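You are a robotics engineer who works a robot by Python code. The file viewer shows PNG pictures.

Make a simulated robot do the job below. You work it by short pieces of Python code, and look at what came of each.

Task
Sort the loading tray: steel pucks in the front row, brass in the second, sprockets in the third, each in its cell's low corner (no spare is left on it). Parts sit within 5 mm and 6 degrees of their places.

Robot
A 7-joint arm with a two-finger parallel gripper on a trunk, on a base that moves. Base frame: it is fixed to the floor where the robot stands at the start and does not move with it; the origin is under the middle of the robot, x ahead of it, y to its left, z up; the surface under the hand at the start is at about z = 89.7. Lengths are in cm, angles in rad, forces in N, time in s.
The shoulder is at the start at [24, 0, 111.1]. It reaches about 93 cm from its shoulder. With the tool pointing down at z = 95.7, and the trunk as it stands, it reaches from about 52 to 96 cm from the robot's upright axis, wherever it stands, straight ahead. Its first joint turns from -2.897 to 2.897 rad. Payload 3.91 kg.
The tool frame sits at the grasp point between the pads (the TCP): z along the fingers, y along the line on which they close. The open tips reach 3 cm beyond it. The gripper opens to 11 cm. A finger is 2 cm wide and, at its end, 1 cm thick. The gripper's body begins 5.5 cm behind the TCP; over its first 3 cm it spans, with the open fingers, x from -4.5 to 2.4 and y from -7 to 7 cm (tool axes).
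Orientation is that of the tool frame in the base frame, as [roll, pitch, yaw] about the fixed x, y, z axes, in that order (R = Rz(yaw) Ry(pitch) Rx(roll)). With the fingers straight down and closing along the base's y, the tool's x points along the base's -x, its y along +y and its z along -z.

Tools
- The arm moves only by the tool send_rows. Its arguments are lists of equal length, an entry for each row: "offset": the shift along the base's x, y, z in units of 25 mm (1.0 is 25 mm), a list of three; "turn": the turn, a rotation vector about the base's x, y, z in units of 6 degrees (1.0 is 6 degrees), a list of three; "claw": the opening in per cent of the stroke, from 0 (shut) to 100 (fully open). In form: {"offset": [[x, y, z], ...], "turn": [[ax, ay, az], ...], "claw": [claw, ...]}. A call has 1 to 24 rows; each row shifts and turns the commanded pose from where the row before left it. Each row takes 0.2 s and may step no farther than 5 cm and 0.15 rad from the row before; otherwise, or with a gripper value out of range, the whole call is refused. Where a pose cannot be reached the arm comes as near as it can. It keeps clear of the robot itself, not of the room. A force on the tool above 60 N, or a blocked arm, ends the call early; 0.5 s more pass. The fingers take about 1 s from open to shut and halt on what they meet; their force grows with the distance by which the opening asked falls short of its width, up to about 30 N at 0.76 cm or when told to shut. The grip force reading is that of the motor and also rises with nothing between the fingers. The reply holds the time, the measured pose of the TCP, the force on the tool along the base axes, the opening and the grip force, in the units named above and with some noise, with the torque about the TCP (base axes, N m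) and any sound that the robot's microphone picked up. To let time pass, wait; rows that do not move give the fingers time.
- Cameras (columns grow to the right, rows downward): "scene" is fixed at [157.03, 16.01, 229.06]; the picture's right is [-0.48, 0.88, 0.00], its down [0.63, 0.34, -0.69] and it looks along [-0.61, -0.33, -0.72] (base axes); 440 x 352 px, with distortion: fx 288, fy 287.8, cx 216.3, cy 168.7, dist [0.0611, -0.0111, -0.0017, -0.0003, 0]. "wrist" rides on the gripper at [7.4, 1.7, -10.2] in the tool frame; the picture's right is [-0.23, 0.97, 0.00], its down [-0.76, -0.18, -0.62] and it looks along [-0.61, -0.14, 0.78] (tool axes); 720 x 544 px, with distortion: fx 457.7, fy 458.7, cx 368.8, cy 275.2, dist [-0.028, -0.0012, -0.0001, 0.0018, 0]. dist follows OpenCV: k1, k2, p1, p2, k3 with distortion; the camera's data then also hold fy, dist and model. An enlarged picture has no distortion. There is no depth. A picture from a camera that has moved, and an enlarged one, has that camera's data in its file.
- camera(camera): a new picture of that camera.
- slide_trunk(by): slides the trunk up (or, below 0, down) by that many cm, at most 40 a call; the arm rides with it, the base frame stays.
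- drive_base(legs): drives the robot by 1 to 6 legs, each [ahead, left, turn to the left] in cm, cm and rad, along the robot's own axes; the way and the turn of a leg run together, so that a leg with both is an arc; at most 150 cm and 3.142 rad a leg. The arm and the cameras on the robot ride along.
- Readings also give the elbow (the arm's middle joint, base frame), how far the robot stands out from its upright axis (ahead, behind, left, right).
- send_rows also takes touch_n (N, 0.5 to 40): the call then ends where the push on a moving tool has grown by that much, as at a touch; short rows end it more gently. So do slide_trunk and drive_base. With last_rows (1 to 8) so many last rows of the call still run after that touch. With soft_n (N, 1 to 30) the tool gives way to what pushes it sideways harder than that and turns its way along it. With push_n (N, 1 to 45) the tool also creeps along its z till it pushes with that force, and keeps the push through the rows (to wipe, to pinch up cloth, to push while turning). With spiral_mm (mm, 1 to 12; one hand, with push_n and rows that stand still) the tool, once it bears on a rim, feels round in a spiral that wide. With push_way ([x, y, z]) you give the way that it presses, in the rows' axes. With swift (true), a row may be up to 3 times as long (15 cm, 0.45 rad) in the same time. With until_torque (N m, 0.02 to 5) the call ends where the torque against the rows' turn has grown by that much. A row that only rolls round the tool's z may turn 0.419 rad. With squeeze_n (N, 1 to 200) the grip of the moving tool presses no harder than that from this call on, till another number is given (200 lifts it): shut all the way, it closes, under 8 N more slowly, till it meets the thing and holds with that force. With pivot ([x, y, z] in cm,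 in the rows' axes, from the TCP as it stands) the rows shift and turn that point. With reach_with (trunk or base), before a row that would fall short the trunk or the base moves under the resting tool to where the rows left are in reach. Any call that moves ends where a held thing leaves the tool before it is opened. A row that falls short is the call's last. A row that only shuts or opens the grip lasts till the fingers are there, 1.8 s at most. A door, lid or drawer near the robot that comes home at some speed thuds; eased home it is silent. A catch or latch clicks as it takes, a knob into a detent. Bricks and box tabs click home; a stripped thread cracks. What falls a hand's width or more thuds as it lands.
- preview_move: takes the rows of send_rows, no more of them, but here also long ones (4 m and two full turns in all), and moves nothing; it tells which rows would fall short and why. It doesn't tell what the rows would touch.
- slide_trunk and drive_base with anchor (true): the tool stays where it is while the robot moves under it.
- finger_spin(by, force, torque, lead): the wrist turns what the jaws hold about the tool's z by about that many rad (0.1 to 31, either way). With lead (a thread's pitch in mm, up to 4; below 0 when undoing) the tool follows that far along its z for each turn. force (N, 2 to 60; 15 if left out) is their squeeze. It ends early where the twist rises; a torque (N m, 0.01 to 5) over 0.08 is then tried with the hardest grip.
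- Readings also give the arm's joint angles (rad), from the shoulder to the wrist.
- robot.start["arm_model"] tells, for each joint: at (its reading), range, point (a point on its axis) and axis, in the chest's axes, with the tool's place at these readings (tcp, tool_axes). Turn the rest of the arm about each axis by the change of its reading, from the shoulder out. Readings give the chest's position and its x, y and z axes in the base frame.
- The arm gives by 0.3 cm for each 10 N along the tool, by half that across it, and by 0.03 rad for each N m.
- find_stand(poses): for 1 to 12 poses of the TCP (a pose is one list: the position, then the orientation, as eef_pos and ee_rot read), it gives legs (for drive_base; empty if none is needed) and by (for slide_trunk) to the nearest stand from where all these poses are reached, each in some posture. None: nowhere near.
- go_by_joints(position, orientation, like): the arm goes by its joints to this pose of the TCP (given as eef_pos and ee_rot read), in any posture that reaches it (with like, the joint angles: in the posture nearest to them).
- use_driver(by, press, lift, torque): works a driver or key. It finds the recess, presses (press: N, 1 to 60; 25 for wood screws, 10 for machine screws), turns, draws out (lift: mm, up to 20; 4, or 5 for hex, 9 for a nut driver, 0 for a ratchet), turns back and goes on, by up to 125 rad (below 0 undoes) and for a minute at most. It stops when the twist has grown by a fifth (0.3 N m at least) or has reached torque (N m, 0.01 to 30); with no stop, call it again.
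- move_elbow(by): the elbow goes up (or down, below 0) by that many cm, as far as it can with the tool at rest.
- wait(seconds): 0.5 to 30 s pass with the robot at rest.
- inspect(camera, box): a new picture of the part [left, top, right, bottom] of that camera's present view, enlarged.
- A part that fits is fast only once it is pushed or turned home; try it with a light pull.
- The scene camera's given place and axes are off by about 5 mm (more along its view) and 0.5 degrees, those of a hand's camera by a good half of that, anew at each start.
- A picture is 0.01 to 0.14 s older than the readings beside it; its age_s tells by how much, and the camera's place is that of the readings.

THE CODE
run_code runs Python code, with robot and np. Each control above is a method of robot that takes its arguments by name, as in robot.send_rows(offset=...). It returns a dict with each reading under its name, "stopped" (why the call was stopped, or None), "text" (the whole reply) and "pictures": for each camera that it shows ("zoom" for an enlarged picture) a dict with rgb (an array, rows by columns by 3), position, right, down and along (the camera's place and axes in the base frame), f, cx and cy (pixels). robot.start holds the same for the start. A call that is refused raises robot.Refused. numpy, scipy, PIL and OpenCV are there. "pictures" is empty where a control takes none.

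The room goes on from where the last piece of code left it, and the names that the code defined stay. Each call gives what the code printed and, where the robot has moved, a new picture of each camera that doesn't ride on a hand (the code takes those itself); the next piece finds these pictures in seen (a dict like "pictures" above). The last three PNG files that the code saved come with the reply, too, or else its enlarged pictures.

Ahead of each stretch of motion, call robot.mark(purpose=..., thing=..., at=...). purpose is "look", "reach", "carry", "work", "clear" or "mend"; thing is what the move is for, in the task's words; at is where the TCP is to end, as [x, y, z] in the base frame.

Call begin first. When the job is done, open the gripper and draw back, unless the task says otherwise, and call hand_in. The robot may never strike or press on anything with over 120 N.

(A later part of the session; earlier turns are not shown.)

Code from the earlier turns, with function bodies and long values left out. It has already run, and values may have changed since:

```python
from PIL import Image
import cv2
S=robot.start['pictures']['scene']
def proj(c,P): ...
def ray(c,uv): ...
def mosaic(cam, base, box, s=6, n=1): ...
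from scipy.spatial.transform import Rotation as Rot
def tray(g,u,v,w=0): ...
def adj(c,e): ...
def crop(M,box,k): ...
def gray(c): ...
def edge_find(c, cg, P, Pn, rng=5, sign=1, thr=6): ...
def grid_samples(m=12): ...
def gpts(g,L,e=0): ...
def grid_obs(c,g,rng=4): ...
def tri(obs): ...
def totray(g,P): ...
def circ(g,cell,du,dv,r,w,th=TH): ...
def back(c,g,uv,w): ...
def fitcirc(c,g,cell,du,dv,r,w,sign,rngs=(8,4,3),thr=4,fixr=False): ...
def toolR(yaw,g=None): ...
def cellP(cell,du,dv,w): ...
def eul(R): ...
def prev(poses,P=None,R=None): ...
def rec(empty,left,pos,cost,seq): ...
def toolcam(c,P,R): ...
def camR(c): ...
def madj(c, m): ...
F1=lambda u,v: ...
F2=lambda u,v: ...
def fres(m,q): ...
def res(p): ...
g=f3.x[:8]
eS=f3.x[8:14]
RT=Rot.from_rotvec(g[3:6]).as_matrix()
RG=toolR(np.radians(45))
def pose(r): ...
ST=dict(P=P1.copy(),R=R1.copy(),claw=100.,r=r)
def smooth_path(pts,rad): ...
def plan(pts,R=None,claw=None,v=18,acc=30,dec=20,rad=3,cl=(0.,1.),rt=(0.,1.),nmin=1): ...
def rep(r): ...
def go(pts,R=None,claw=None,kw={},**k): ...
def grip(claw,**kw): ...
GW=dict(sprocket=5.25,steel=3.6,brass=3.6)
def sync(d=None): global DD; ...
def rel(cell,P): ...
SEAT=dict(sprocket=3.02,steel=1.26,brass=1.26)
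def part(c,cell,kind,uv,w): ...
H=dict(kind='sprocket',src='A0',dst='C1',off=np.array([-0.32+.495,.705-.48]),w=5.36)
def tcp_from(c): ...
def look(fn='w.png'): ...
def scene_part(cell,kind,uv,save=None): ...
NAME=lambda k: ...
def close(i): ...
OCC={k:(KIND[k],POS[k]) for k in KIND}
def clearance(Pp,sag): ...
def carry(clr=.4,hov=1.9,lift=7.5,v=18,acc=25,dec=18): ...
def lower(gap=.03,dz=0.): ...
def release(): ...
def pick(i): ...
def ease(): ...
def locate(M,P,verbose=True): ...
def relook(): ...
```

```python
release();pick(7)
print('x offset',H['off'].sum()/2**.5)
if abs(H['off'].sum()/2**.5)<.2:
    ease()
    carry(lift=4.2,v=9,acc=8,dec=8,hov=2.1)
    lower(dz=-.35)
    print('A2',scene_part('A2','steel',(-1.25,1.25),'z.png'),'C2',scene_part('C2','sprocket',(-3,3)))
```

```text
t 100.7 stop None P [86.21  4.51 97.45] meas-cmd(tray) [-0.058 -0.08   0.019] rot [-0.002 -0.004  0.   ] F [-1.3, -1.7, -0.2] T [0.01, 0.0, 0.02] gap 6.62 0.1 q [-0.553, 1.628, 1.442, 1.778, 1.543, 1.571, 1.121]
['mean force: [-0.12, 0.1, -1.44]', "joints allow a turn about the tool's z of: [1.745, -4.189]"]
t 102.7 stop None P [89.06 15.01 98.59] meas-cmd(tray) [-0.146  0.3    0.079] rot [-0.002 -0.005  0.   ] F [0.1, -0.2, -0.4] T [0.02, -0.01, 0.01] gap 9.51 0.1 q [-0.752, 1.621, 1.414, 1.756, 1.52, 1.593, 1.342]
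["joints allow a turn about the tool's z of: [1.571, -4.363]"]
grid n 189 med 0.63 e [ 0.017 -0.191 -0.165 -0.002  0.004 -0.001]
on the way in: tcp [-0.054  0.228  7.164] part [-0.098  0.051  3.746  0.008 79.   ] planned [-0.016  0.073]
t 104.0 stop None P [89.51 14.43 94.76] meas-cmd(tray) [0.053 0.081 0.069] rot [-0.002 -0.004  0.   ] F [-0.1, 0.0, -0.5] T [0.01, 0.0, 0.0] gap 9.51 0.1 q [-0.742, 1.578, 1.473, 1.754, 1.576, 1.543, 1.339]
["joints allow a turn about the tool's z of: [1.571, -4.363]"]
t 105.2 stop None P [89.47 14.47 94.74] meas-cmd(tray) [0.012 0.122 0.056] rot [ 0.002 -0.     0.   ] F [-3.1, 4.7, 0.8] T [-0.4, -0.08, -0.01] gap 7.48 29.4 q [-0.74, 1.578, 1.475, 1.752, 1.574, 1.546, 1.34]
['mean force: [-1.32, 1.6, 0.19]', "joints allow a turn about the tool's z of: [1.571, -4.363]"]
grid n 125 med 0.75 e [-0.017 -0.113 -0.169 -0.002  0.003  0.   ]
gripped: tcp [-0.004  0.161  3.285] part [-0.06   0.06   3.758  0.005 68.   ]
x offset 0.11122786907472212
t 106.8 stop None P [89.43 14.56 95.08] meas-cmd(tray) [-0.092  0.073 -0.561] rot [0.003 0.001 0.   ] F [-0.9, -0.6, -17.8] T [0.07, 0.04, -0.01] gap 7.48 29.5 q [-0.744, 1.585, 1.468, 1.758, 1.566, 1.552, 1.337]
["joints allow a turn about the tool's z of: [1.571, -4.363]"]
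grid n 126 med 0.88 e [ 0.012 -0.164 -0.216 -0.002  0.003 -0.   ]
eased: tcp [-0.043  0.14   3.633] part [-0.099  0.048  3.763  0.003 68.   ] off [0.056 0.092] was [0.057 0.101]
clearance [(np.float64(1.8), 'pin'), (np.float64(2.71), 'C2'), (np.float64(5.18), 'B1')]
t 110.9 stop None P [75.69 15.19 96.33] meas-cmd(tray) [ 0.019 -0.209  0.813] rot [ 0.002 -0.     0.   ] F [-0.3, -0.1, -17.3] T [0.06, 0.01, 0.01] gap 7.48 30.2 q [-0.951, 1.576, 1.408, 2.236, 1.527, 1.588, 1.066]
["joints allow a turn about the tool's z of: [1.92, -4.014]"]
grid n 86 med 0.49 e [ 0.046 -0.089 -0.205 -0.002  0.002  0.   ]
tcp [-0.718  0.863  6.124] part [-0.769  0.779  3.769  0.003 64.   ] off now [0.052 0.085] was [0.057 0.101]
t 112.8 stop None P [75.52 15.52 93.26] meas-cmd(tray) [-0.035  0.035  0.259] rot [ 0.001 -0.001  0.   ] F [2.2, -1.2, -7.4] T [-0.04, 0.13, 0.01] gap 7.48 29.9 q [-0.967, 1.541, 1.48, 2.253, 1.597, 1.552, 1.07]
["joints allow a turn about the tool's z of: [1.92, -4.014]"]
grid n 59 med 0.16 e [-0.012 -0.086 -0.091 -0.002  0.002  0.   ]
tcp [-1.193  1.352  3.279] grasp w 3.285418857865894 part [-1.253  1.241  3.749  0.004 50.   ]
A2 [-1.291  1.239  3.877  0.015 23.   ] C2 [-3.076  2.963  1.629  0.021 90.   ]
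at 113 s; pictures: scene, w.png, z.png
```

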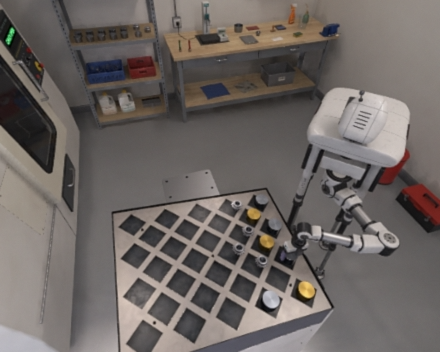

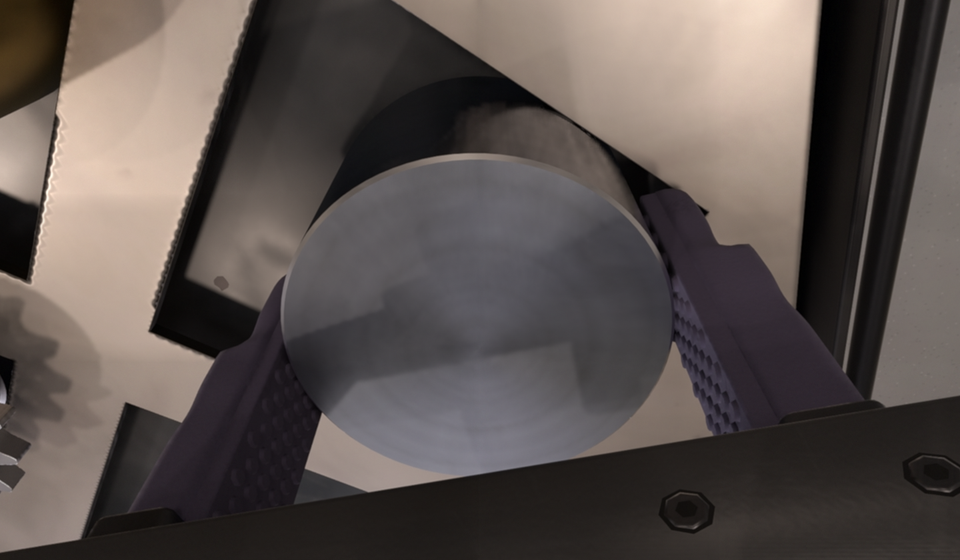

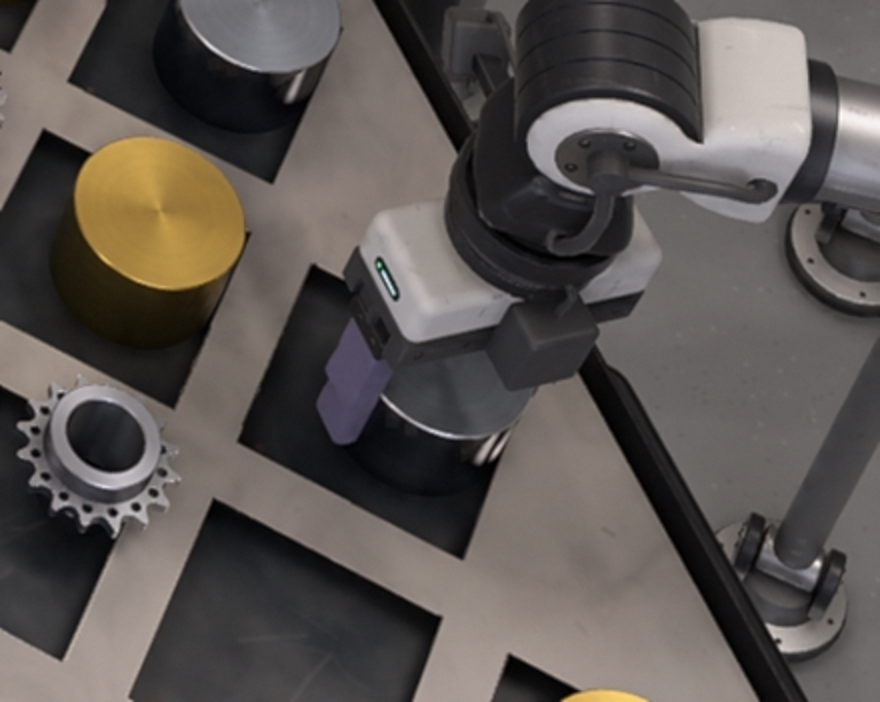

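```python
release();pick(8)
print('x offset',H['off'].sum()/2**.5)
if abs(H['off'].sum()/2**.5)<.2:
    ease()
    carry(lift=5.7,v=9,acc=8,dec=8,hov=2.0)
    lower(dz=-.35)
    print('B2',scene_part('B2','brass',(-1.25,1.25),'z.png'),'A2',scene_part('A2','steel',(-1.25,1.25)))
```

```text
t 115.2 stop None P [75.38 15.64 93.4 ] meas-cmd(tray) [-0.146  0.105  0.077] rot [ 0.001 -0.001  0.   ] F [0.2, 0.4, -0.1] T [0.01, 0.04, 0.03] gap 9.5 0.1 q [-0.965, 1.543, 1.48, 2.253, 1.595, 1.552, 1.068]
['mean force: [0.35, -0.11, -2.82]', "joints allow a turn about the tool's z of: [1.92, -4.014]"]
t 117.6 stop None P [89.37 27.77 97.2 ] meas-cmd(tray) [ 0.184  0.177 -0.211] rot [ 0.001 -0.005 -0.002] F [-0.9, -0.6, -0.3] T [-0.02, 0.0, 0.01] gap 9.5 0.1 q [-0.995, 1.576, 1.412, 1.751, 1.534, 1.602, 1.595]
["joints allow a turn about the tool's z of: [1.396, -4.538]"]
grid n 90 med 0.92 e [ 0.05  -0.18  -0.098 -0.002  0.003 -0.   ]
on the way in: tcp [0.141 0.254 7.023] part [-0.075  0.116  3.693  0.003 70.   ] planned [-0.059  0.139]
t 118.9 stop None P [89.42 27.17 93.57] meas-cmd(tray) [-0.065 -0.079  0.009] rot [ 0.001 -0.002 -0.001] F [0.8, -0.4, -0.6] T [-0.04, -0.01, 0.03] gap 9.5 0.0 q [-0.991, 1.524, 1.459, 1.766, 1.593, 1.566, 1.583]
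["joints allow a turn about the tool's z of: [1.396, -4.538]"]
t 120.1 stop None P [89.38 27.21 93.56] meas-cmd(tray) [-0.105 -0.038  0.006] rot [ 0.001 -0.001 -0.001] F [-0.9, 1.1, 0.8] T [-0.53, -0.23, 0.02] gap 7.46 30.2 q [-0.993, 1.525, 1.459, 1.768, 1.593, 1.567, 1.583]
['mean force: [-0.58, 0.22, 0.41]', "joints allow a turn about the tool's z of: [1.396, -4.538]"]
grid n 62 med 0.5 e [ 0.204 -0.161 -0.195 -0.002  0.003  0.001]
gripped: tcp [-0.168  0.046  3.236] part [-0.099  0.078  3.732  0.006 48.   ]
x offset -0.07163988668776598
t 121.7 stop None P [89.31 27.26 93.74] meas-cmd(tray) [-0.066  0.066 -0.72 ] rot [0.003 0.004 0.   ] F [0.2, -0.1, -18.3] T [0.04, 0.07, -0.03] gap 7.46 30.3 q [-0.995, 1.531, 1.454, 1.77, 1.585, 1.573, 1.581]
["joints allow a turn about the tool's z of: [1.396, -4.538]"]
grid n 61 med 0.55 e [ 0.145 -0.12  -0.18  -0.002  0.003  0.001]
eased: tcp [-0.208  0.077  3.374] part [-0.066  0.167  3.721  0.003 51.   ] off [-0.142 -0.09 ] was [-0.069 -0.032]
Traceback (most recent call last):
  File "code35", line 5, in <module>
    ease()
    ~~~~^^
  File "code24", line 25, in ease
    if r['stopped'] or p[4]<35 or np.linalg.norm(t[:2]-p[:2]-o)>.07: raise RuntimeError('check the hold')
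                                                                     ^^^^^^^^^^^^^^^^^^^^^^^^^^^^^^^^^^^^
RuntimeError: check the hold
at 122 s; pictures: scene, w.png
```

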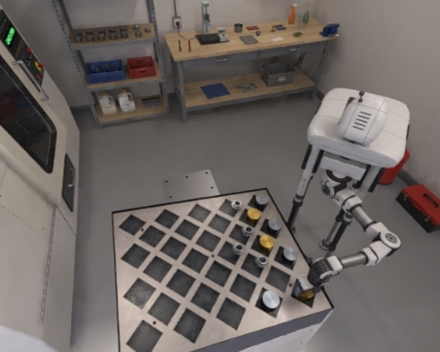

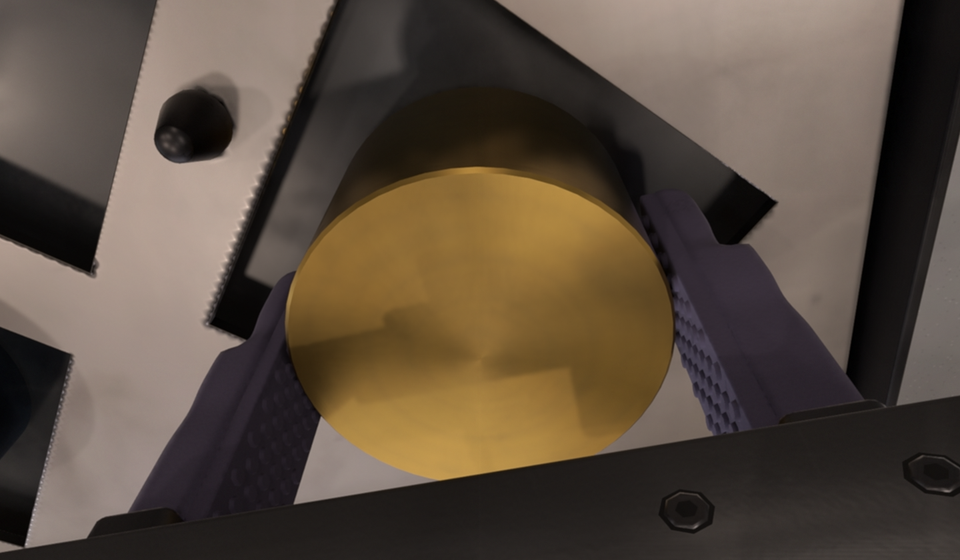

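```python
import os,re
fs=sorted([f for f in os.listdir('.') if re.match(r'\d+_wrist',f) and f.endswith('.png')],key=lambda f:int(f.split('_')[0]));print(fs[-3:])
if len(fs)>=2:
    a,b=[np.array(Image.open(f).convert('RGB')) for f in fs[-2:]]
    Image.fromarray(np.hstack([a[50:400,170:560],b[50:400,170:560],np.clip(128+4*(a.astype(int)-b)[50:400,170:560],0,255).astype(np.uint8)])).save('cmp.png')
```

```text
[]
at 122 s; pictures: none, as the robot has not moved
```

```python
c,d=look();t=rel('A3',tcp_from(c)[0]);w=3.45+t[2]-H['w']
for o,r0 in(([-.069,-.032],3.732),([-.142,-.09],3.72)):
    p=fitcirc(c,g,'A3',*(t[:2]-o),r0,w,-1,rngs=(4,3),thr=1.5);print(p,t[:2]-p[:2])
im=c['rgb'].copy()
for p in proj(c,circ(g,'A3',*(t[:2]-H['off']),3.732,w)): cv2.circle(im,tuple(np.round(p).astype(int)),1,(0,0,255),-1)
Image.fromarray(im[200:760,380:1060]).resize((1360,1120)).save('ov.png')
```

```text
grid n 61 med 0.56 e [ 0.148 -0.126 -0.194 -0.002  0.003  0.001]
[-0.134  0.111  3.739  0.006 49.   ] [-0.072 -0.039]
[-0.064  0.162  3.721  0.002 53.   ] [-0.143 -0.09 ]
at 122 s; pictures: w.png, ov.png
```

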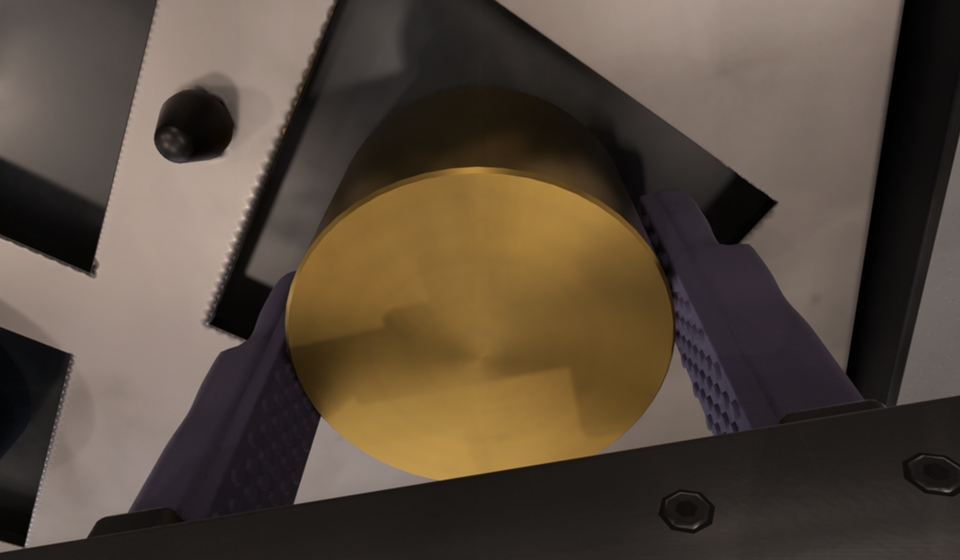

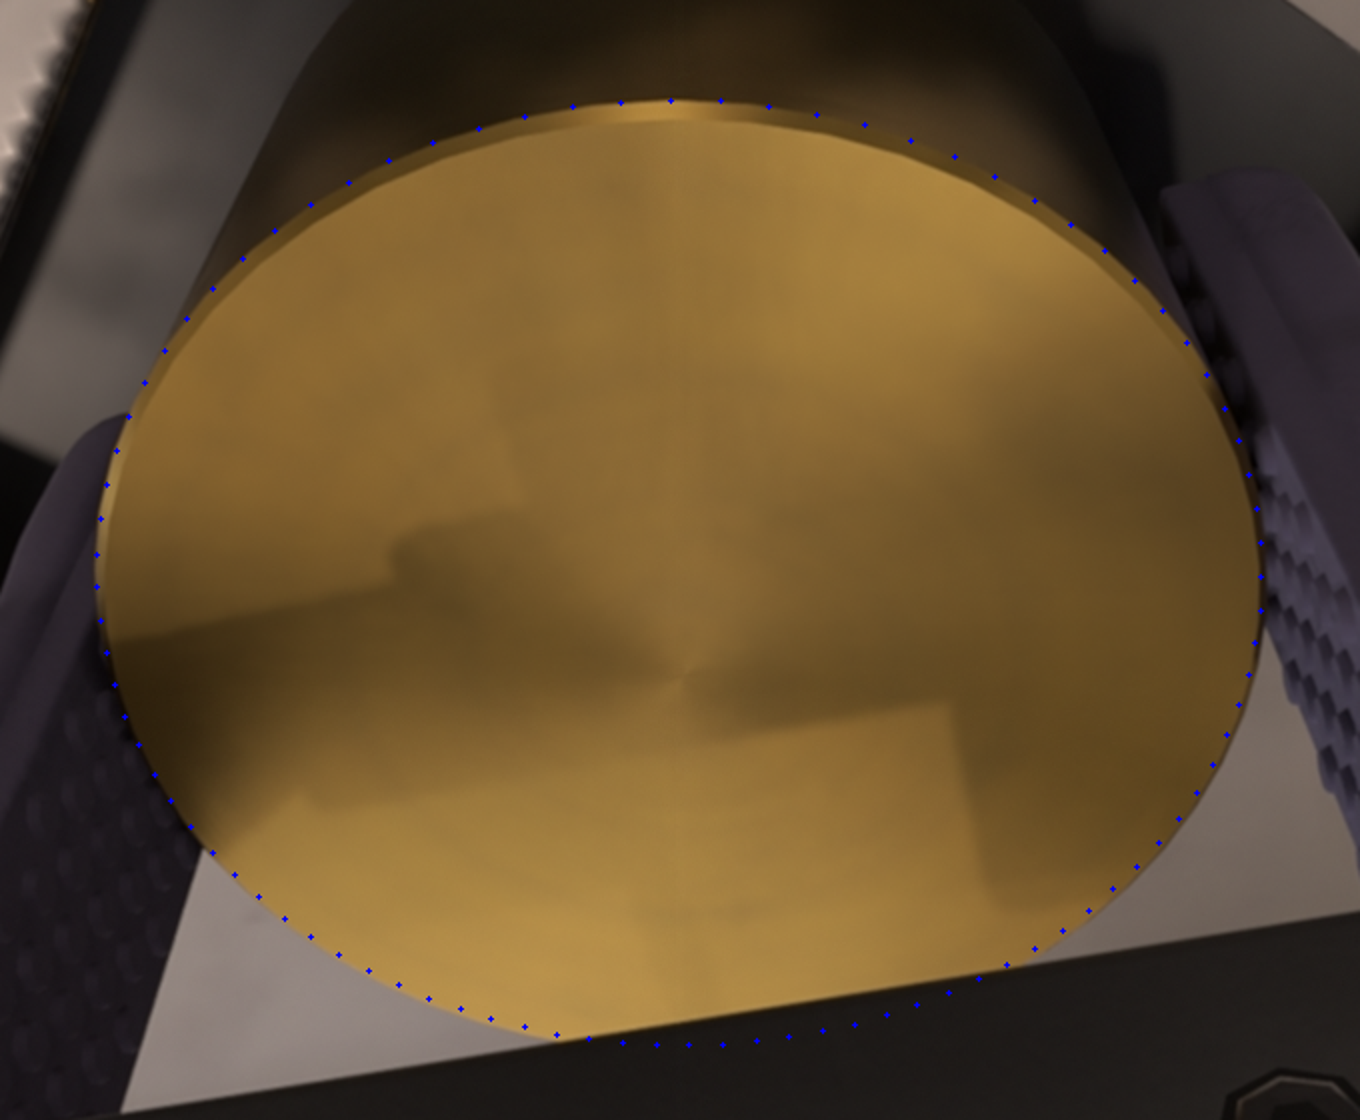

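```python
H['off']=np.array([-.11,-.06])
carry(lift=5.6,v=9,acc=8,dec=8,hov=1.9)
lower(dz=-.35)
print('B2',scene_part('B2','brass',(-1.25,1.25),'z.png'),'A2',scene_part('A2','steel',(-1.25,1.25)))
```

```text
clearance [(np.float64(0.64), 'pin'), (np.float64(3.41), 'C2'), (np.float64(5.68), 'A2')]
Traceback (most recent call last):
  File "code38", line 3, in <module>
    carry(lift=5.6,v=9,acc=8,dec=8,hov=1.9)
    ~~~~~^^^^^^^^^^^^^^^^^^^^^^^^^^^^^^^^^^
  File "code22", line 20, in carry
    if cl[0][0]<.7: raise RuntimeError('too close')
                    ^^^^^^^^^^^^^^^^^^^^^^^^^^^^^^^
RuntimeError: too close
at 122 s; pictures: none, as the robot has not moved
```

```python
carry(lift=5.9,v=9,acc=8,dec=8,hov=1.9)
lower(dz=-.35)
print('B2',scene_part('B2','brass',(-1.25,1.25),'z.png'),'A2',scene_part('A2','steel',(-1.25,1.25)))
```

```text
clearance [(np.float64(0.76), 'pin'), (np.float64(3.41), 'C2'), (np.float64(5.68), 'A2')]
t 125.9 stop None P [88.27 15.24 97.07] meas-cmd(tray) [-0.107 -0.064  0.723] rot [-0.004  0.005  0.   ] F [0.0, -0.4, -17.3] T [0.06, 0.02, 0.02] gap 7.46 30.2 q [-0.775, 1.581, 1.414, 1.798, 1.552, 1.599, 1.326]
["joints allow a turn about the tool's z of: [1.571, -4.363]"]
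grid n 143 med 0.74 e [ 0.059 -0.05  -0.035 -0.002  0.003  0.001]
tcp [-0.997  0.762  5.93 ] part [-0.845  0.853  3.725  0.003 67.   ] off now [-0.152 -0.09 ] was [-0.11 -0.06]
t 127.9 stop None P [88.17 15.27 94.47] meas-cmd(tray) [-0.016 -0.145  0.404] rot [ 0.001 -0.001  0.002] F [6.1, -2.2, -11.2] T [0.16, 0.06, -0.01] gap 7.46 29.8 q [-0.785, 1.55, 1.457, 1.815, 1.595, 1.564, 1.323]
["joints allow a turn about the tool's z of: [1.571, -4.363]"]
grid n 111 med 0.73 e [ 0.022  0.009 -0.198 -0.002  0.003  0.   ]
tcp [-1.377  1.077  3.299] grasp w 3.2357046121246618 part [-1.229  1.164  3.724  0.004 60.   ]
B2 [-1.092  1.09   3.674  0.02  33.   ] A2 [-1.034  1.118  3.559  0.022 18.   ]
at 128 s; pictures: scene, w.png, z.png
```

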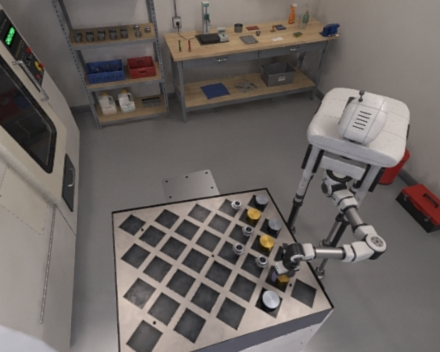

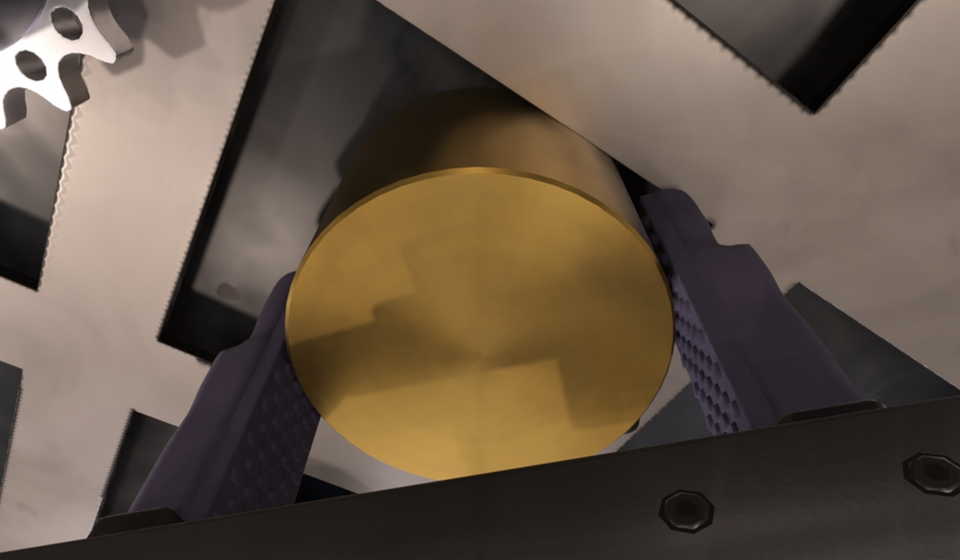

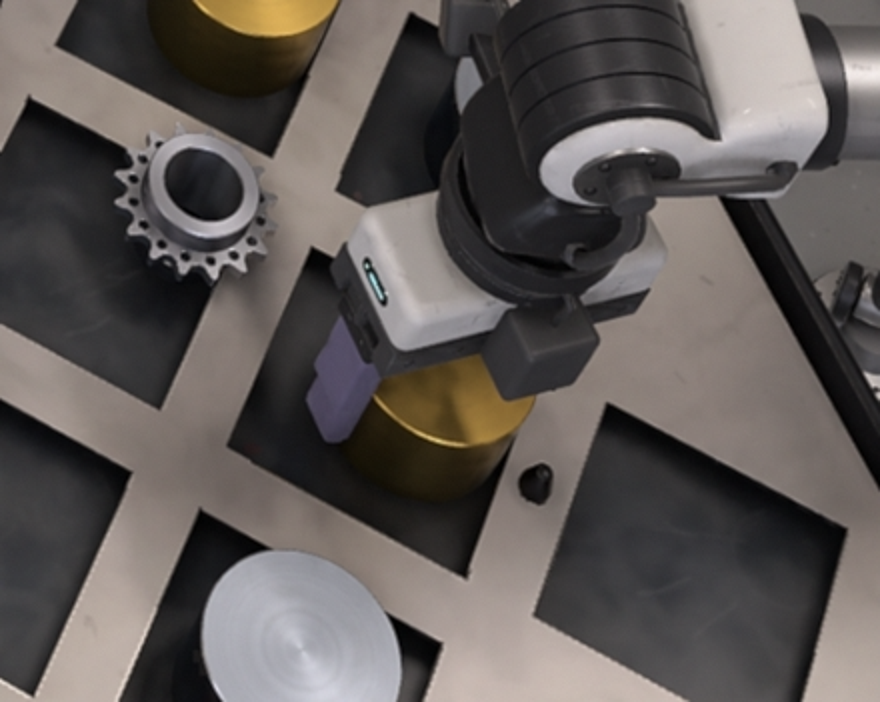

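```python
release();pick(9)
print('x offset',H['off'].sum()/2**.5)
if abs(H['off'].sum()/2**.5)<.2:
    ease()
    carry(lift=5.0,v=9,acc=8,dec=8,hov=1.9)
    lower(dz=-.35)
    print('A3',scene_part('A3','steel',(-1.25,1.25),'z.png'),'B2',scene_part('B2','brass',(-1.25,1.25)))
```

```text
t 130.2 stop None P [88.21 15.45 94.49] meas-cmd(tray) [0.022 0.094 0.022] rot [-0.005  0.001  0.002] F [1.0, -0.6, 0.9] T [0.01, 0.01, -0.03] gap 9.47 0.0 q [-0.785, 1.548, 1.459, 1.812, 1.592, 1.562, 1.328]
['mean force: [0.23, -0.02, -3.18]', "joints allow a turn about the tool's z of: [1.571, -4.363]"]
t 132.5 stop None P [101.98  15.04  99.29] meas-cmd(tray) [-0.078  0.243 -0.331] rot [-0.005  0.001  0.   ] F [0.7, 0.9, 0.5] T [-0.01, 0.01, 0.01] gap 9.47 0.1 q [-0.476, 1.639, 1.435, 1.148, 1.546, 1.599, 1.672]
["joints allow a turn about the tool's z of: [1.222, -4.712]"]
grid n 112 med 0.48 e [-0.004 -0.19  -0.049 -0.002  0.002 -0.   ]
on the way in: tcp [0.009 0.267 6.848] part [-0.137  0.081  3.746  0.006 76.   ] planned [-0.042  0.099]
t 133.8 stop None P [102.17  14.56  95.83] meas-cmd(tray) [-0.092  0.086  0.057] rot [-0.005  0.001  0.002] F [-0.3, 0.0, -1.4] T [0.02, -0.01, 0.0] gap 9.47 0.0 q [-0.476, 1.597, 1.464, 1.166, 1.573, 1.555, 1.66]
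["joints allow a turn about the tool's z of: [1.222, -4.712]"]
t 135.1 stop None P [102.16  14.55  95.83] meas-cmd(tray) [-0.102  0.076  0.057] rot [-0.001  0.001  0.002] F [-1.7, 1.7, -0.1] T [-0.28, 0.0, 0.03] gap 7.48 29.7 q [-0.476, 1.597, 1.464, 1.166, 1.573, 1.555, 1.66]
['mean force: [-0.26, -0.19, 0.08]', "joints allow a turn about the tool's z of: [1.222, -4.712]"]
grid n 91 med 0.69 e [ 0.135 -0.224 -0.121 -0.002  0.003  0.001]
gripped: tcp [-0.282  0.097  3.376] part [-0.193  0.154  3.75   0.004 56.   ]
x offset -0.10273681341307073
t 136.4 stop None P [102.17  14.65  95.88] meas-cmd(tray) [ 0.058  0.155 -0.941] rot [-0.002  0.005  0.001] F [-0.5, 1.0, -16.9] T [0.01, 0.04, 0.04] gap 7.48 29.7 q [-0.475, 1.6, 1.464, 1.162, 1.569, 1.559, 1.662]
["joints allow a turn about the tool's z of: [1.222, -4.538]"]
grid n 84 med 0.51 e [ 0.175 -0.258 -0.023 -0.002  0.002  0.   ]
eased: tcp [-0.104  0.062  3.39 ] part [-0.018  0.12   3.75   0.004 55.   ] off [-0.086 -0.058] was [-0.089 -0.056]
clearance [(np.float64(1.11), 'pin'), (np.float64(1.59), 'B2'), (np.float64(10.64), 'A2')]
t 141.4 stop None P [88.15 28.07 96.33] meas-cmd(tray) [-0.214 -0.112  0.981] rot [-0.002  0.001  0.   ] F [-0.4, -0.5, -17.4] T [0.03, 0.05, 0.0] gap 7.48 30.1 q [-1.03, 1.543, 1.403, 1.803, 1.553, 1.616, 1.58]
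["joints allow a turn about the tool's z of: [1.396, -4.538]"]
grid n 75 med 0.54 e [ 0.191 -0.034 -0.235 -0.001  0.003  0.001]
tcp [-1.169  0.701  6.174] part [-1.073  0.767  3.759  0.002 64.   ] off now [-0.096 -0.066] was [-0.089 -0.056]
t 143.2 stop None P [88.31 28.38 93.54] meas-cmd(tray) [0.087 0.081 0.475] rot [-0.001  0.002  0.   ] F [-2.8, 0.2, -9.1] T [-0.19, -0.06, -0.05] gap 7.48 29.6 q [-1.035, 1.508, 1.45, 1.803, 1.597, 1.58, 1.59]
["joints allow a turn about the tool's z of: [1.396, -4.538]"]
grid n 58 med 0.88 e [ 0.094  0.013  0.084 -0.002  0.001  0.   ]
tcp [-1.313  1.297  3.653] grasp w 3.375626521172923 part [-1.219  1.363  3.759  0.002 51.   ]
A3 [-1.2    1.241  3.883  0.018 24.   ] B2 [-1.2   1.15  3.71  0.02 83.  ]
at 143 s; pictures: scene, w.png, z.png
```

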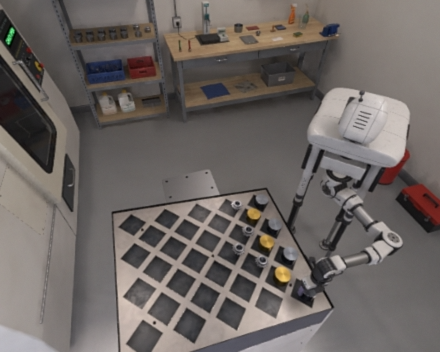

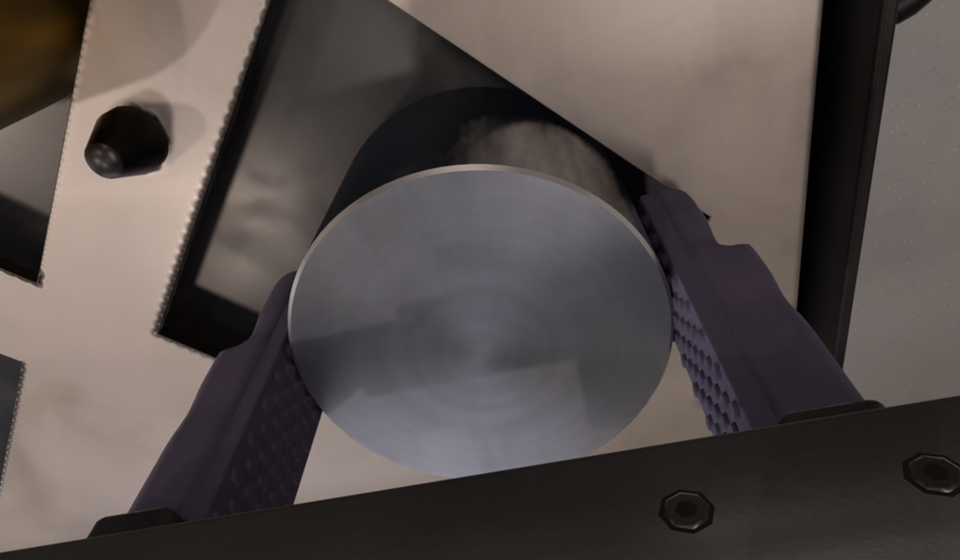

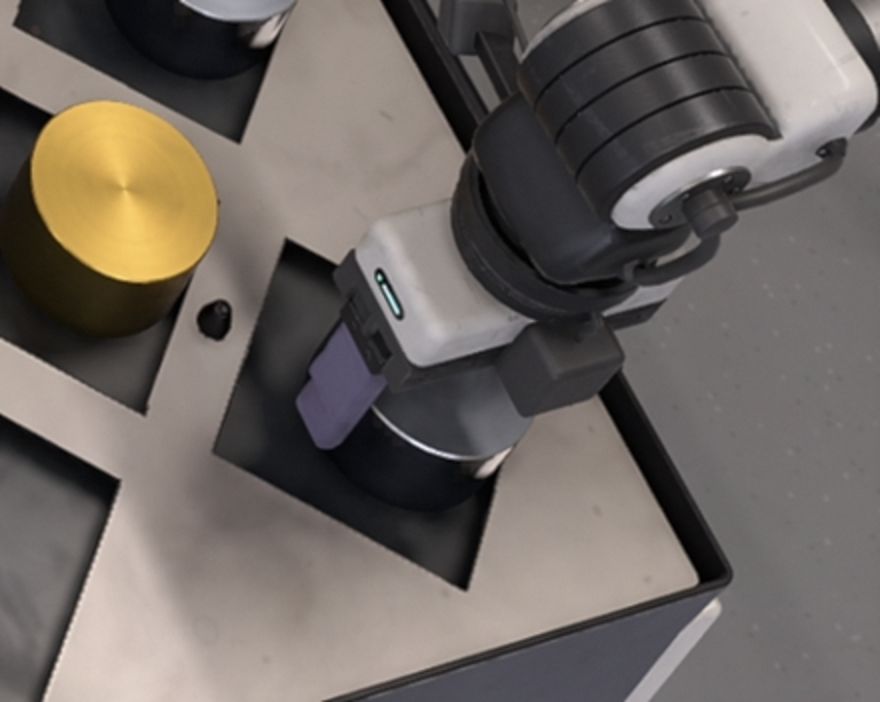

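```python
release();pick(10)
print('A3',scene_part('A3','steel',(-1.25,1.25)))
carry(lift=7.0,hov=2.1,acc=18)
lower(dz=-.18)
print('C3',scene_part('C3','sprocket',(-3,3),'z.png'))
```

```text
t 145.4 stop None P [88.32 28.38 93.51] meas-cmd(tray) [ 0.082 -0.049 -0.183] rot [-0.002  0.001  0.   ] F [-0.3, -0.2, 0.3] T [0.0, 0.01, -0.01] gap 9.47 0.1 q [-1.035, 1.508, 1.452, 1.801, 1.597, 1.578, 1.592]
['mean force: [-0.23, 0.04, -2.61]', "joints allow a turn about the tool's z of: [1.396, -4.538]"]
t 148.8 stop None P [ 85.96  -8.23 100.08] meas-cmd(tray) [-0.244 -0.144 -0.208] rot [0.001 0.    0.001] F [-0.7, -0.6, -0.1] T [0.01, 0.01, -0.04] gap 6.67 0.0 q [-0.218, 1.684, 1.452, 1.536, 1.522, 1.588, 1.025]
["joints allow a turn about the tool's z of: [1.92, -4.014]"]
grid n 204 med 0.71 e [ 0.19  -0.116 -0.008 -0.002  0.002 -0.   ]
on the way in: tcp [-3.083  2.835  6.997] part [-2.994  3.011  1.659  0.007 68.   ] planned [-3.055  3.017]
t 149.9 stop None P [86.5  -7.79 98.39] meas-cmd(tray) [ 0.092  0.449 -0.073] rot [0.001 0.001 0.001] F [-0.3, -0.1, 0.3] T [-0.02, 0.01, 0.0] gap 6.67 0.1 q [-0.229, 1.663, 1.473, 1.543, 1.541, 1.566, 1.03]
["joints allow a turn about the tool's z of: [1.92, -4.014]"]
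t 151.3 stop None P [86.5 -7.8 98.4] meas-cmd(tray) [ 0.093  0.438 -0.064] rot [0.002 0.001 0.001] F [-0.4, -0.2, -0.2] T [0.05, 0.0, 0.0] gap 4.52 29.9 q [-0.227, 1.663, 1.473, 1.543, 1.541, 1.566, 1.031]
['mean force: [0.01, 0.11, 0.15]', "joints allow a turn about the tool's z of: [1.92, -4.014]"]
grid n 151 med 0.55 e [-0.006 -0.152 -0.102 -0.002  0.003  0.001]
gripped: tcp [-2.91   3.352  5.307] part [-3.119  3.117  1.623  0.005 87.   ]
A3 [-1.075  1.246  3.729  0.027 73.   ]
clearance [(np.float64(2.17), 'B2'), (np.float64(2.18), 'C2'), (np.float64(5.36), 'C1')]
t 154.9 stop None P [99.47 17.62 99.34] meas-cmd(tray) [-0.185  0.052 -0.047] rot [0.002 0.001 0.001] F [-0.3, -0.4, -2.5] T [0.02, 0.0, -0.01] gap 4.52 29.9 q [-0.588, 1.635, 1.424, 1.302, 1.536, 1.607, 1.632]
["joints allow a turn about the tool's z of: [1.222, -4.538]"]
grid n 121 med 0.44 e [ 0.089 -0.001 -0.123 -0.001  0.002 -0.001]
tcp [-2.584  2.906  7.306] part [-2.788  2.667  1.628  0.007 91.   ] off now [0.204 0.239] was [0.209 0.235]
t 156.6 stop None P [99.35 18.01 97.42] meas-cmd(tray) [-0.091  0.235  0.371] rot [0.002 0.001 0.001] F [-0.3, 3.2, 4.2] T [0.05, 0.07, -0.02] gap 4.52 30.1 q [-0.597, 1.609, 1.445, 1.312, 1.557, 1.581, 1.632]
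["joints allow a turn about the tool's z of: [1.222, -4.538]"]
grid n 77 med 0.38 e [ 0.11  -0.109 -0.186 -0.002  0.002  0.   ]
tcp [-2.68   3.312  5.267] grasp w 5.307055176309799 part [-2.883  3.079  1.626  0.007 91.   ]
C3 [-2.784  3.117  1.548  0.01  40.   ]
at 157 s; pictures: scene, w.png, z.png
```

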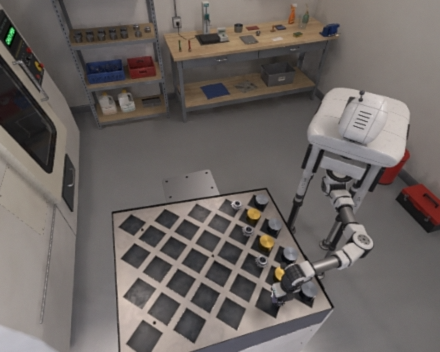

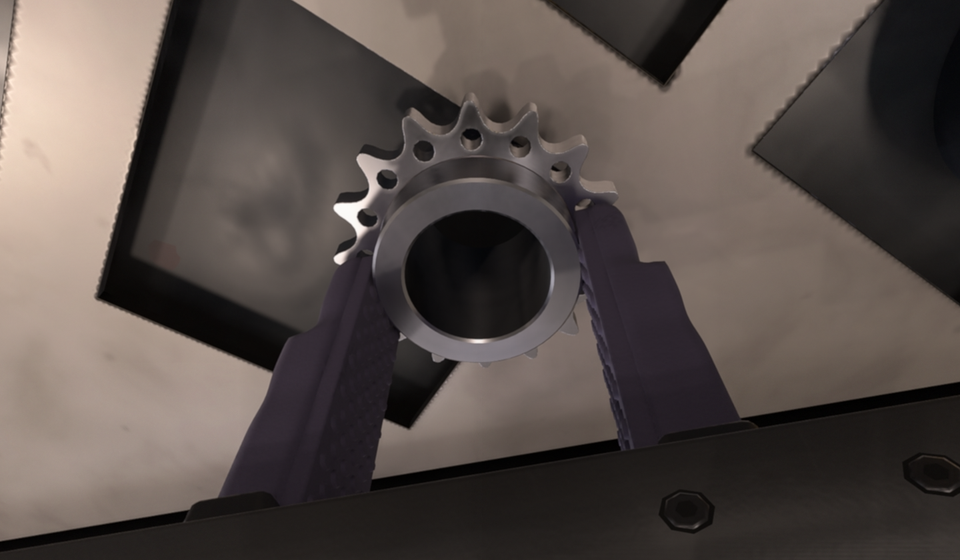

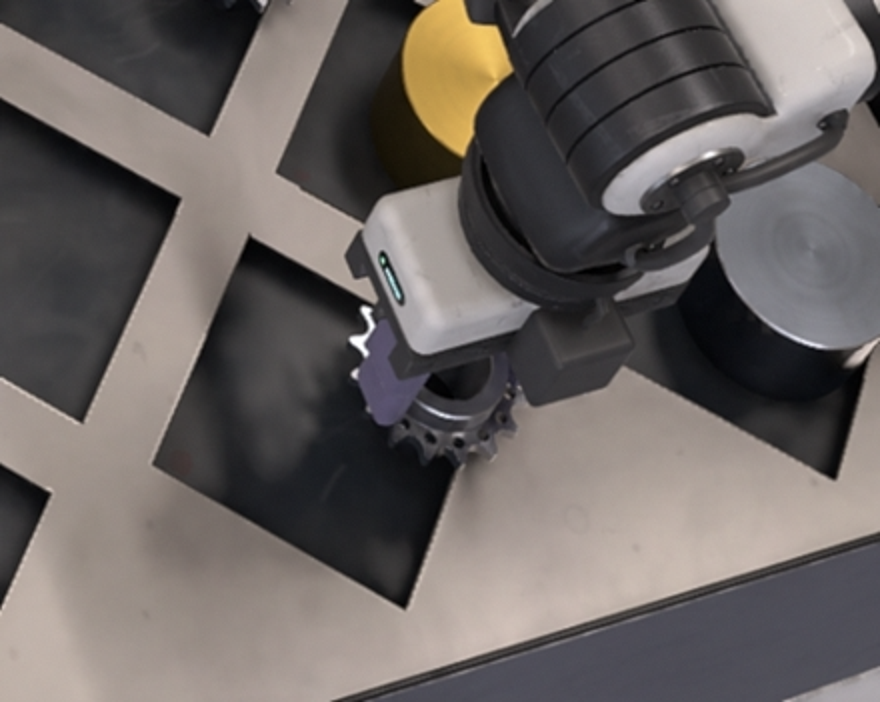

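```python
r=go([ST['P']+RT@[-.30,.08,.1]],v=1,acc=5,dec=3)
c=relook()
print('C3',scene_part('C3','sprocket',(-3.1,3.1),'z.png'))
for k,(kind,uv) in OCC.items():
    if k!='D1':print(k,kind,scene_part(k,kind,(-SEAT[kind],SEAT[kind])))
```

```text
t 157.6 stop None P [99.19 17.76 97.21] meas-cmd(tray) [-0.076 -0.158 -0.085] rot [0.001 0.    0.001] F [1.8, -0.2, 2.9] T [0.0, -0.02, 0.01] gap 4.52 30.0 q [-0.604, 1.609, 1.445, 1.328, 1.555, 1.58, 1.625]
["joints allow a turn about the tool's z of: [1.222, -4.538]"]
grid n 82 med 0.38 e [ 0.178 -0.117 -0.245 -0.001  0.002 -0.001]
d [ 0.157  0.076 -0.01 ] tcp [-2.899  3.31   5.265] grasp w 5.307055176309799 part [-3.096  3.073  1.626  0.007 90.   ]
C3 [-3.012  3.125  1.551  0.008 40.   ]
C1 sprocket [-2.891  2.885  1.63   0.013 85.   ]
A0 steel [-1.075  1.295  3.738  0.019 59.   ]
B0 brass [-1.251  1.273  3.725  0.034 51.   ]
A1 steel [-1.127  1.213  3.725  0.012 61.   ]
C0 sprocket [-3.01   2.999  1.63   0.007 81.   ]
B1 brass [-1.206  1.13   3.714  0.026 58.   ]
C2 sprocket [-3.083  2.963  1.633  0.015 85.   ]
A2 steel [-1.183  1.243  3.738  0.022 56.   ]
B2 brass [-1.164  1.101  3.657  0.024 39.   ]
A3 steel [-1.079  1.225  3.729  0.029 53.   ]
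at 158 s; pictures: scene, w.png, z.png
```

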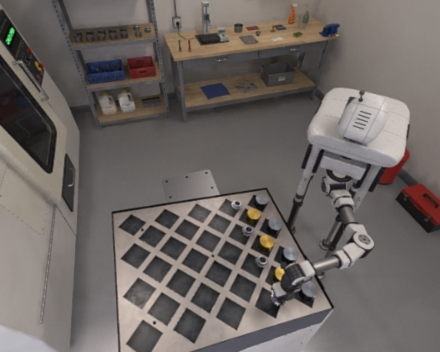

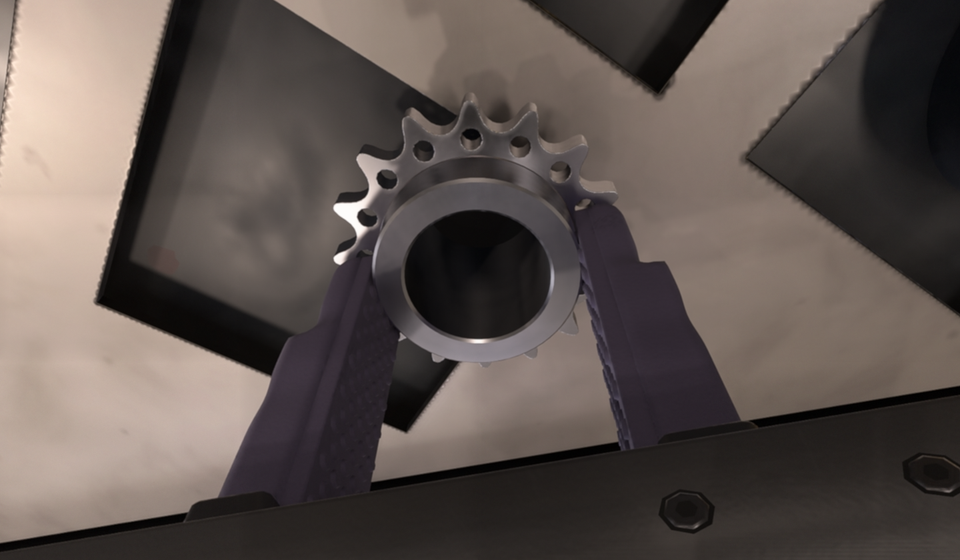

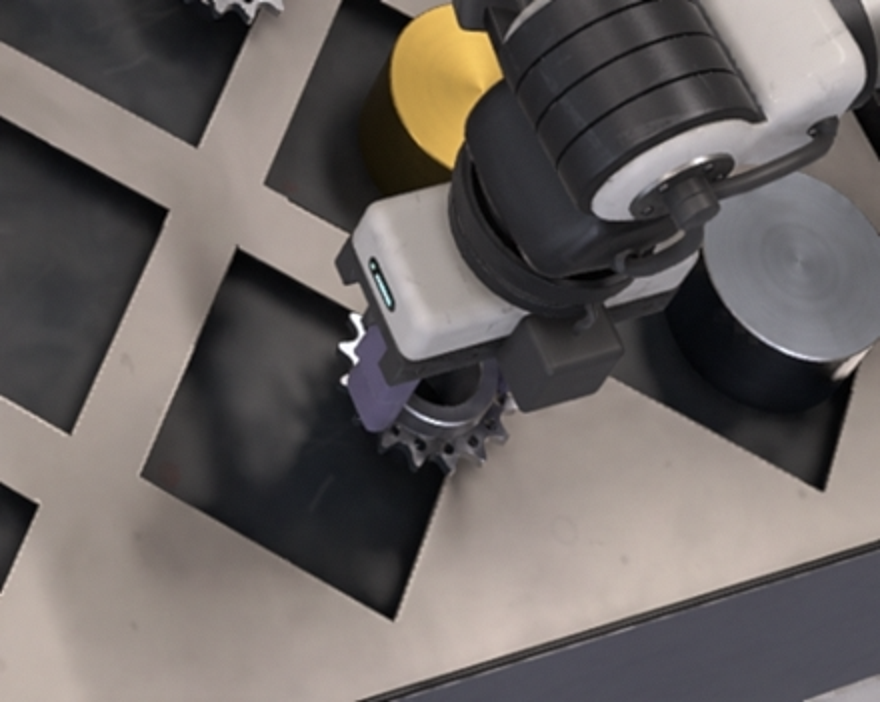

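```python
def avgzoom(cell,uv,n=8,hw=12):
    p=proj(adj(S,eS),cellP(cell,*uv,1));box=[p[0]-hw,p[1]-hw*.8,p[0]+hw,p[1]+hw*.8]
    Zs=[robot.inspect(camera='scene',box=[float(round(b)) for b in box])['pictures']['zoom'] for i in range(n)]
    c=adj(Zs[0],eS);c['rgb']=np.mean([z['rgb'] for z in Zs],0);return c
ims=[];ims2=[]
for k,uv in(('C0',(-3.01,3.0)),('C1',(-2.88,2.885))):
    c=avgzoom(k,uv);im=cv2.resize((255*np.clip(c['rgb']/160.,0,1)**.55).astype(np.uint8),None,fx=2,fy=2,interpolation=cv2.INTER_CUBIC)
    ims.append(im.copy())
    for rr,w,col in((1.9,-1.3,(255,0,0)),(1.9,0,(0,255,0)),(2.3,3.25,(0,0,255))):
        for p in proj(c,circ(g,k,*uv,rr,w))[::2]: cv2.circle(im,tuple(np.round(p*2+.5).astype(int)),1,col,-1)
    ims2.append(im)
h=min(i.shape[0] for i in ims)
Image.fromarray(np.vstack([np.hstack([i[:h] for i in ims]),np.hstack([i[:h] for i in ims2])])).save('ov.png')
```

```text
at 158 s; pictures: ov.png
```

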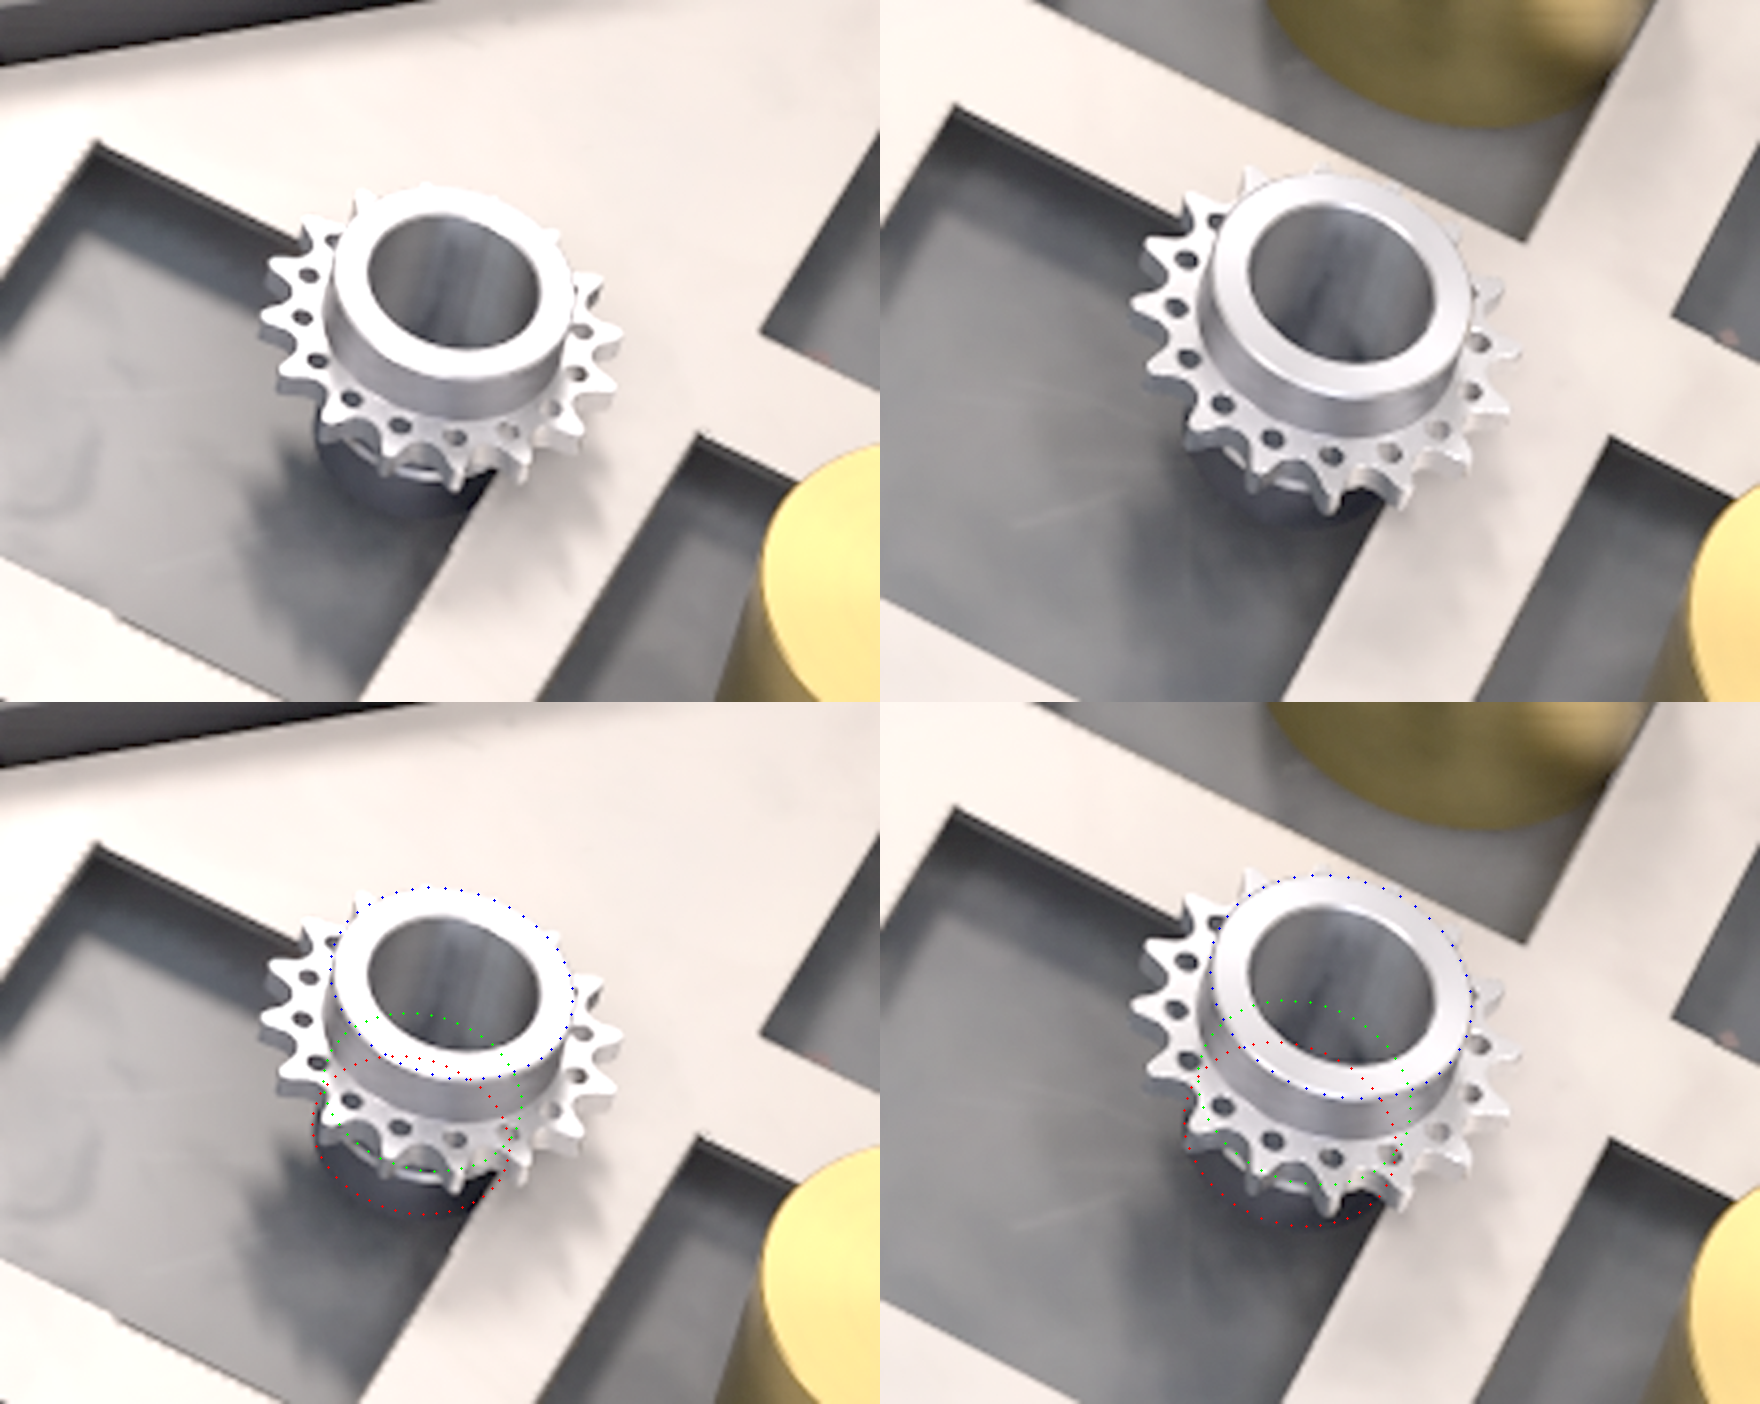

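```python
robot.mark(purpose='work',thing='sprocket (press home into the low corner)',at=(ST['P']+RT@[-.2,.24,0]).round(1).tolist())
r=go([ST['P']+RT@[-.2,.24,.05]],v=1,acc=5,dec=3)
c=relook()
print('C3',scene_part('C3','sprocket',(-3.1,3.1),'z.png'))
```

```text
t 158.3 stop None P [99.15 17.78 97.22] meas-cmd(tray) [ 0.005 -0.298 -0.018] rot [-0.004 -0.007  0.001] F [6.7, -2.1, 2.8] T [-0.05, -0.21, 0.07] gap 4.52 30.6 q [-0.613, 1.607, 1.443, 1.339, 1.559, 1.573, 1.621]
["joints allow a turn about the tool's z of: [1.222, -4.538]"]
grid n 85 med 0.49 e [ 0.141 -0.179 -0.233 -0.002  0.002 -0.001]
d [ 0.12   0.071 -0.014] tcp [-2.976  3.325  5.279] grasp w 5.307055176309799 part [-3.157  3.08   1.629  0.007 91.   ]
C3 [-2.971  3.287  1.389  0.02  42.   ]
at 158 s; pictures: scene, w.png, z.png
```

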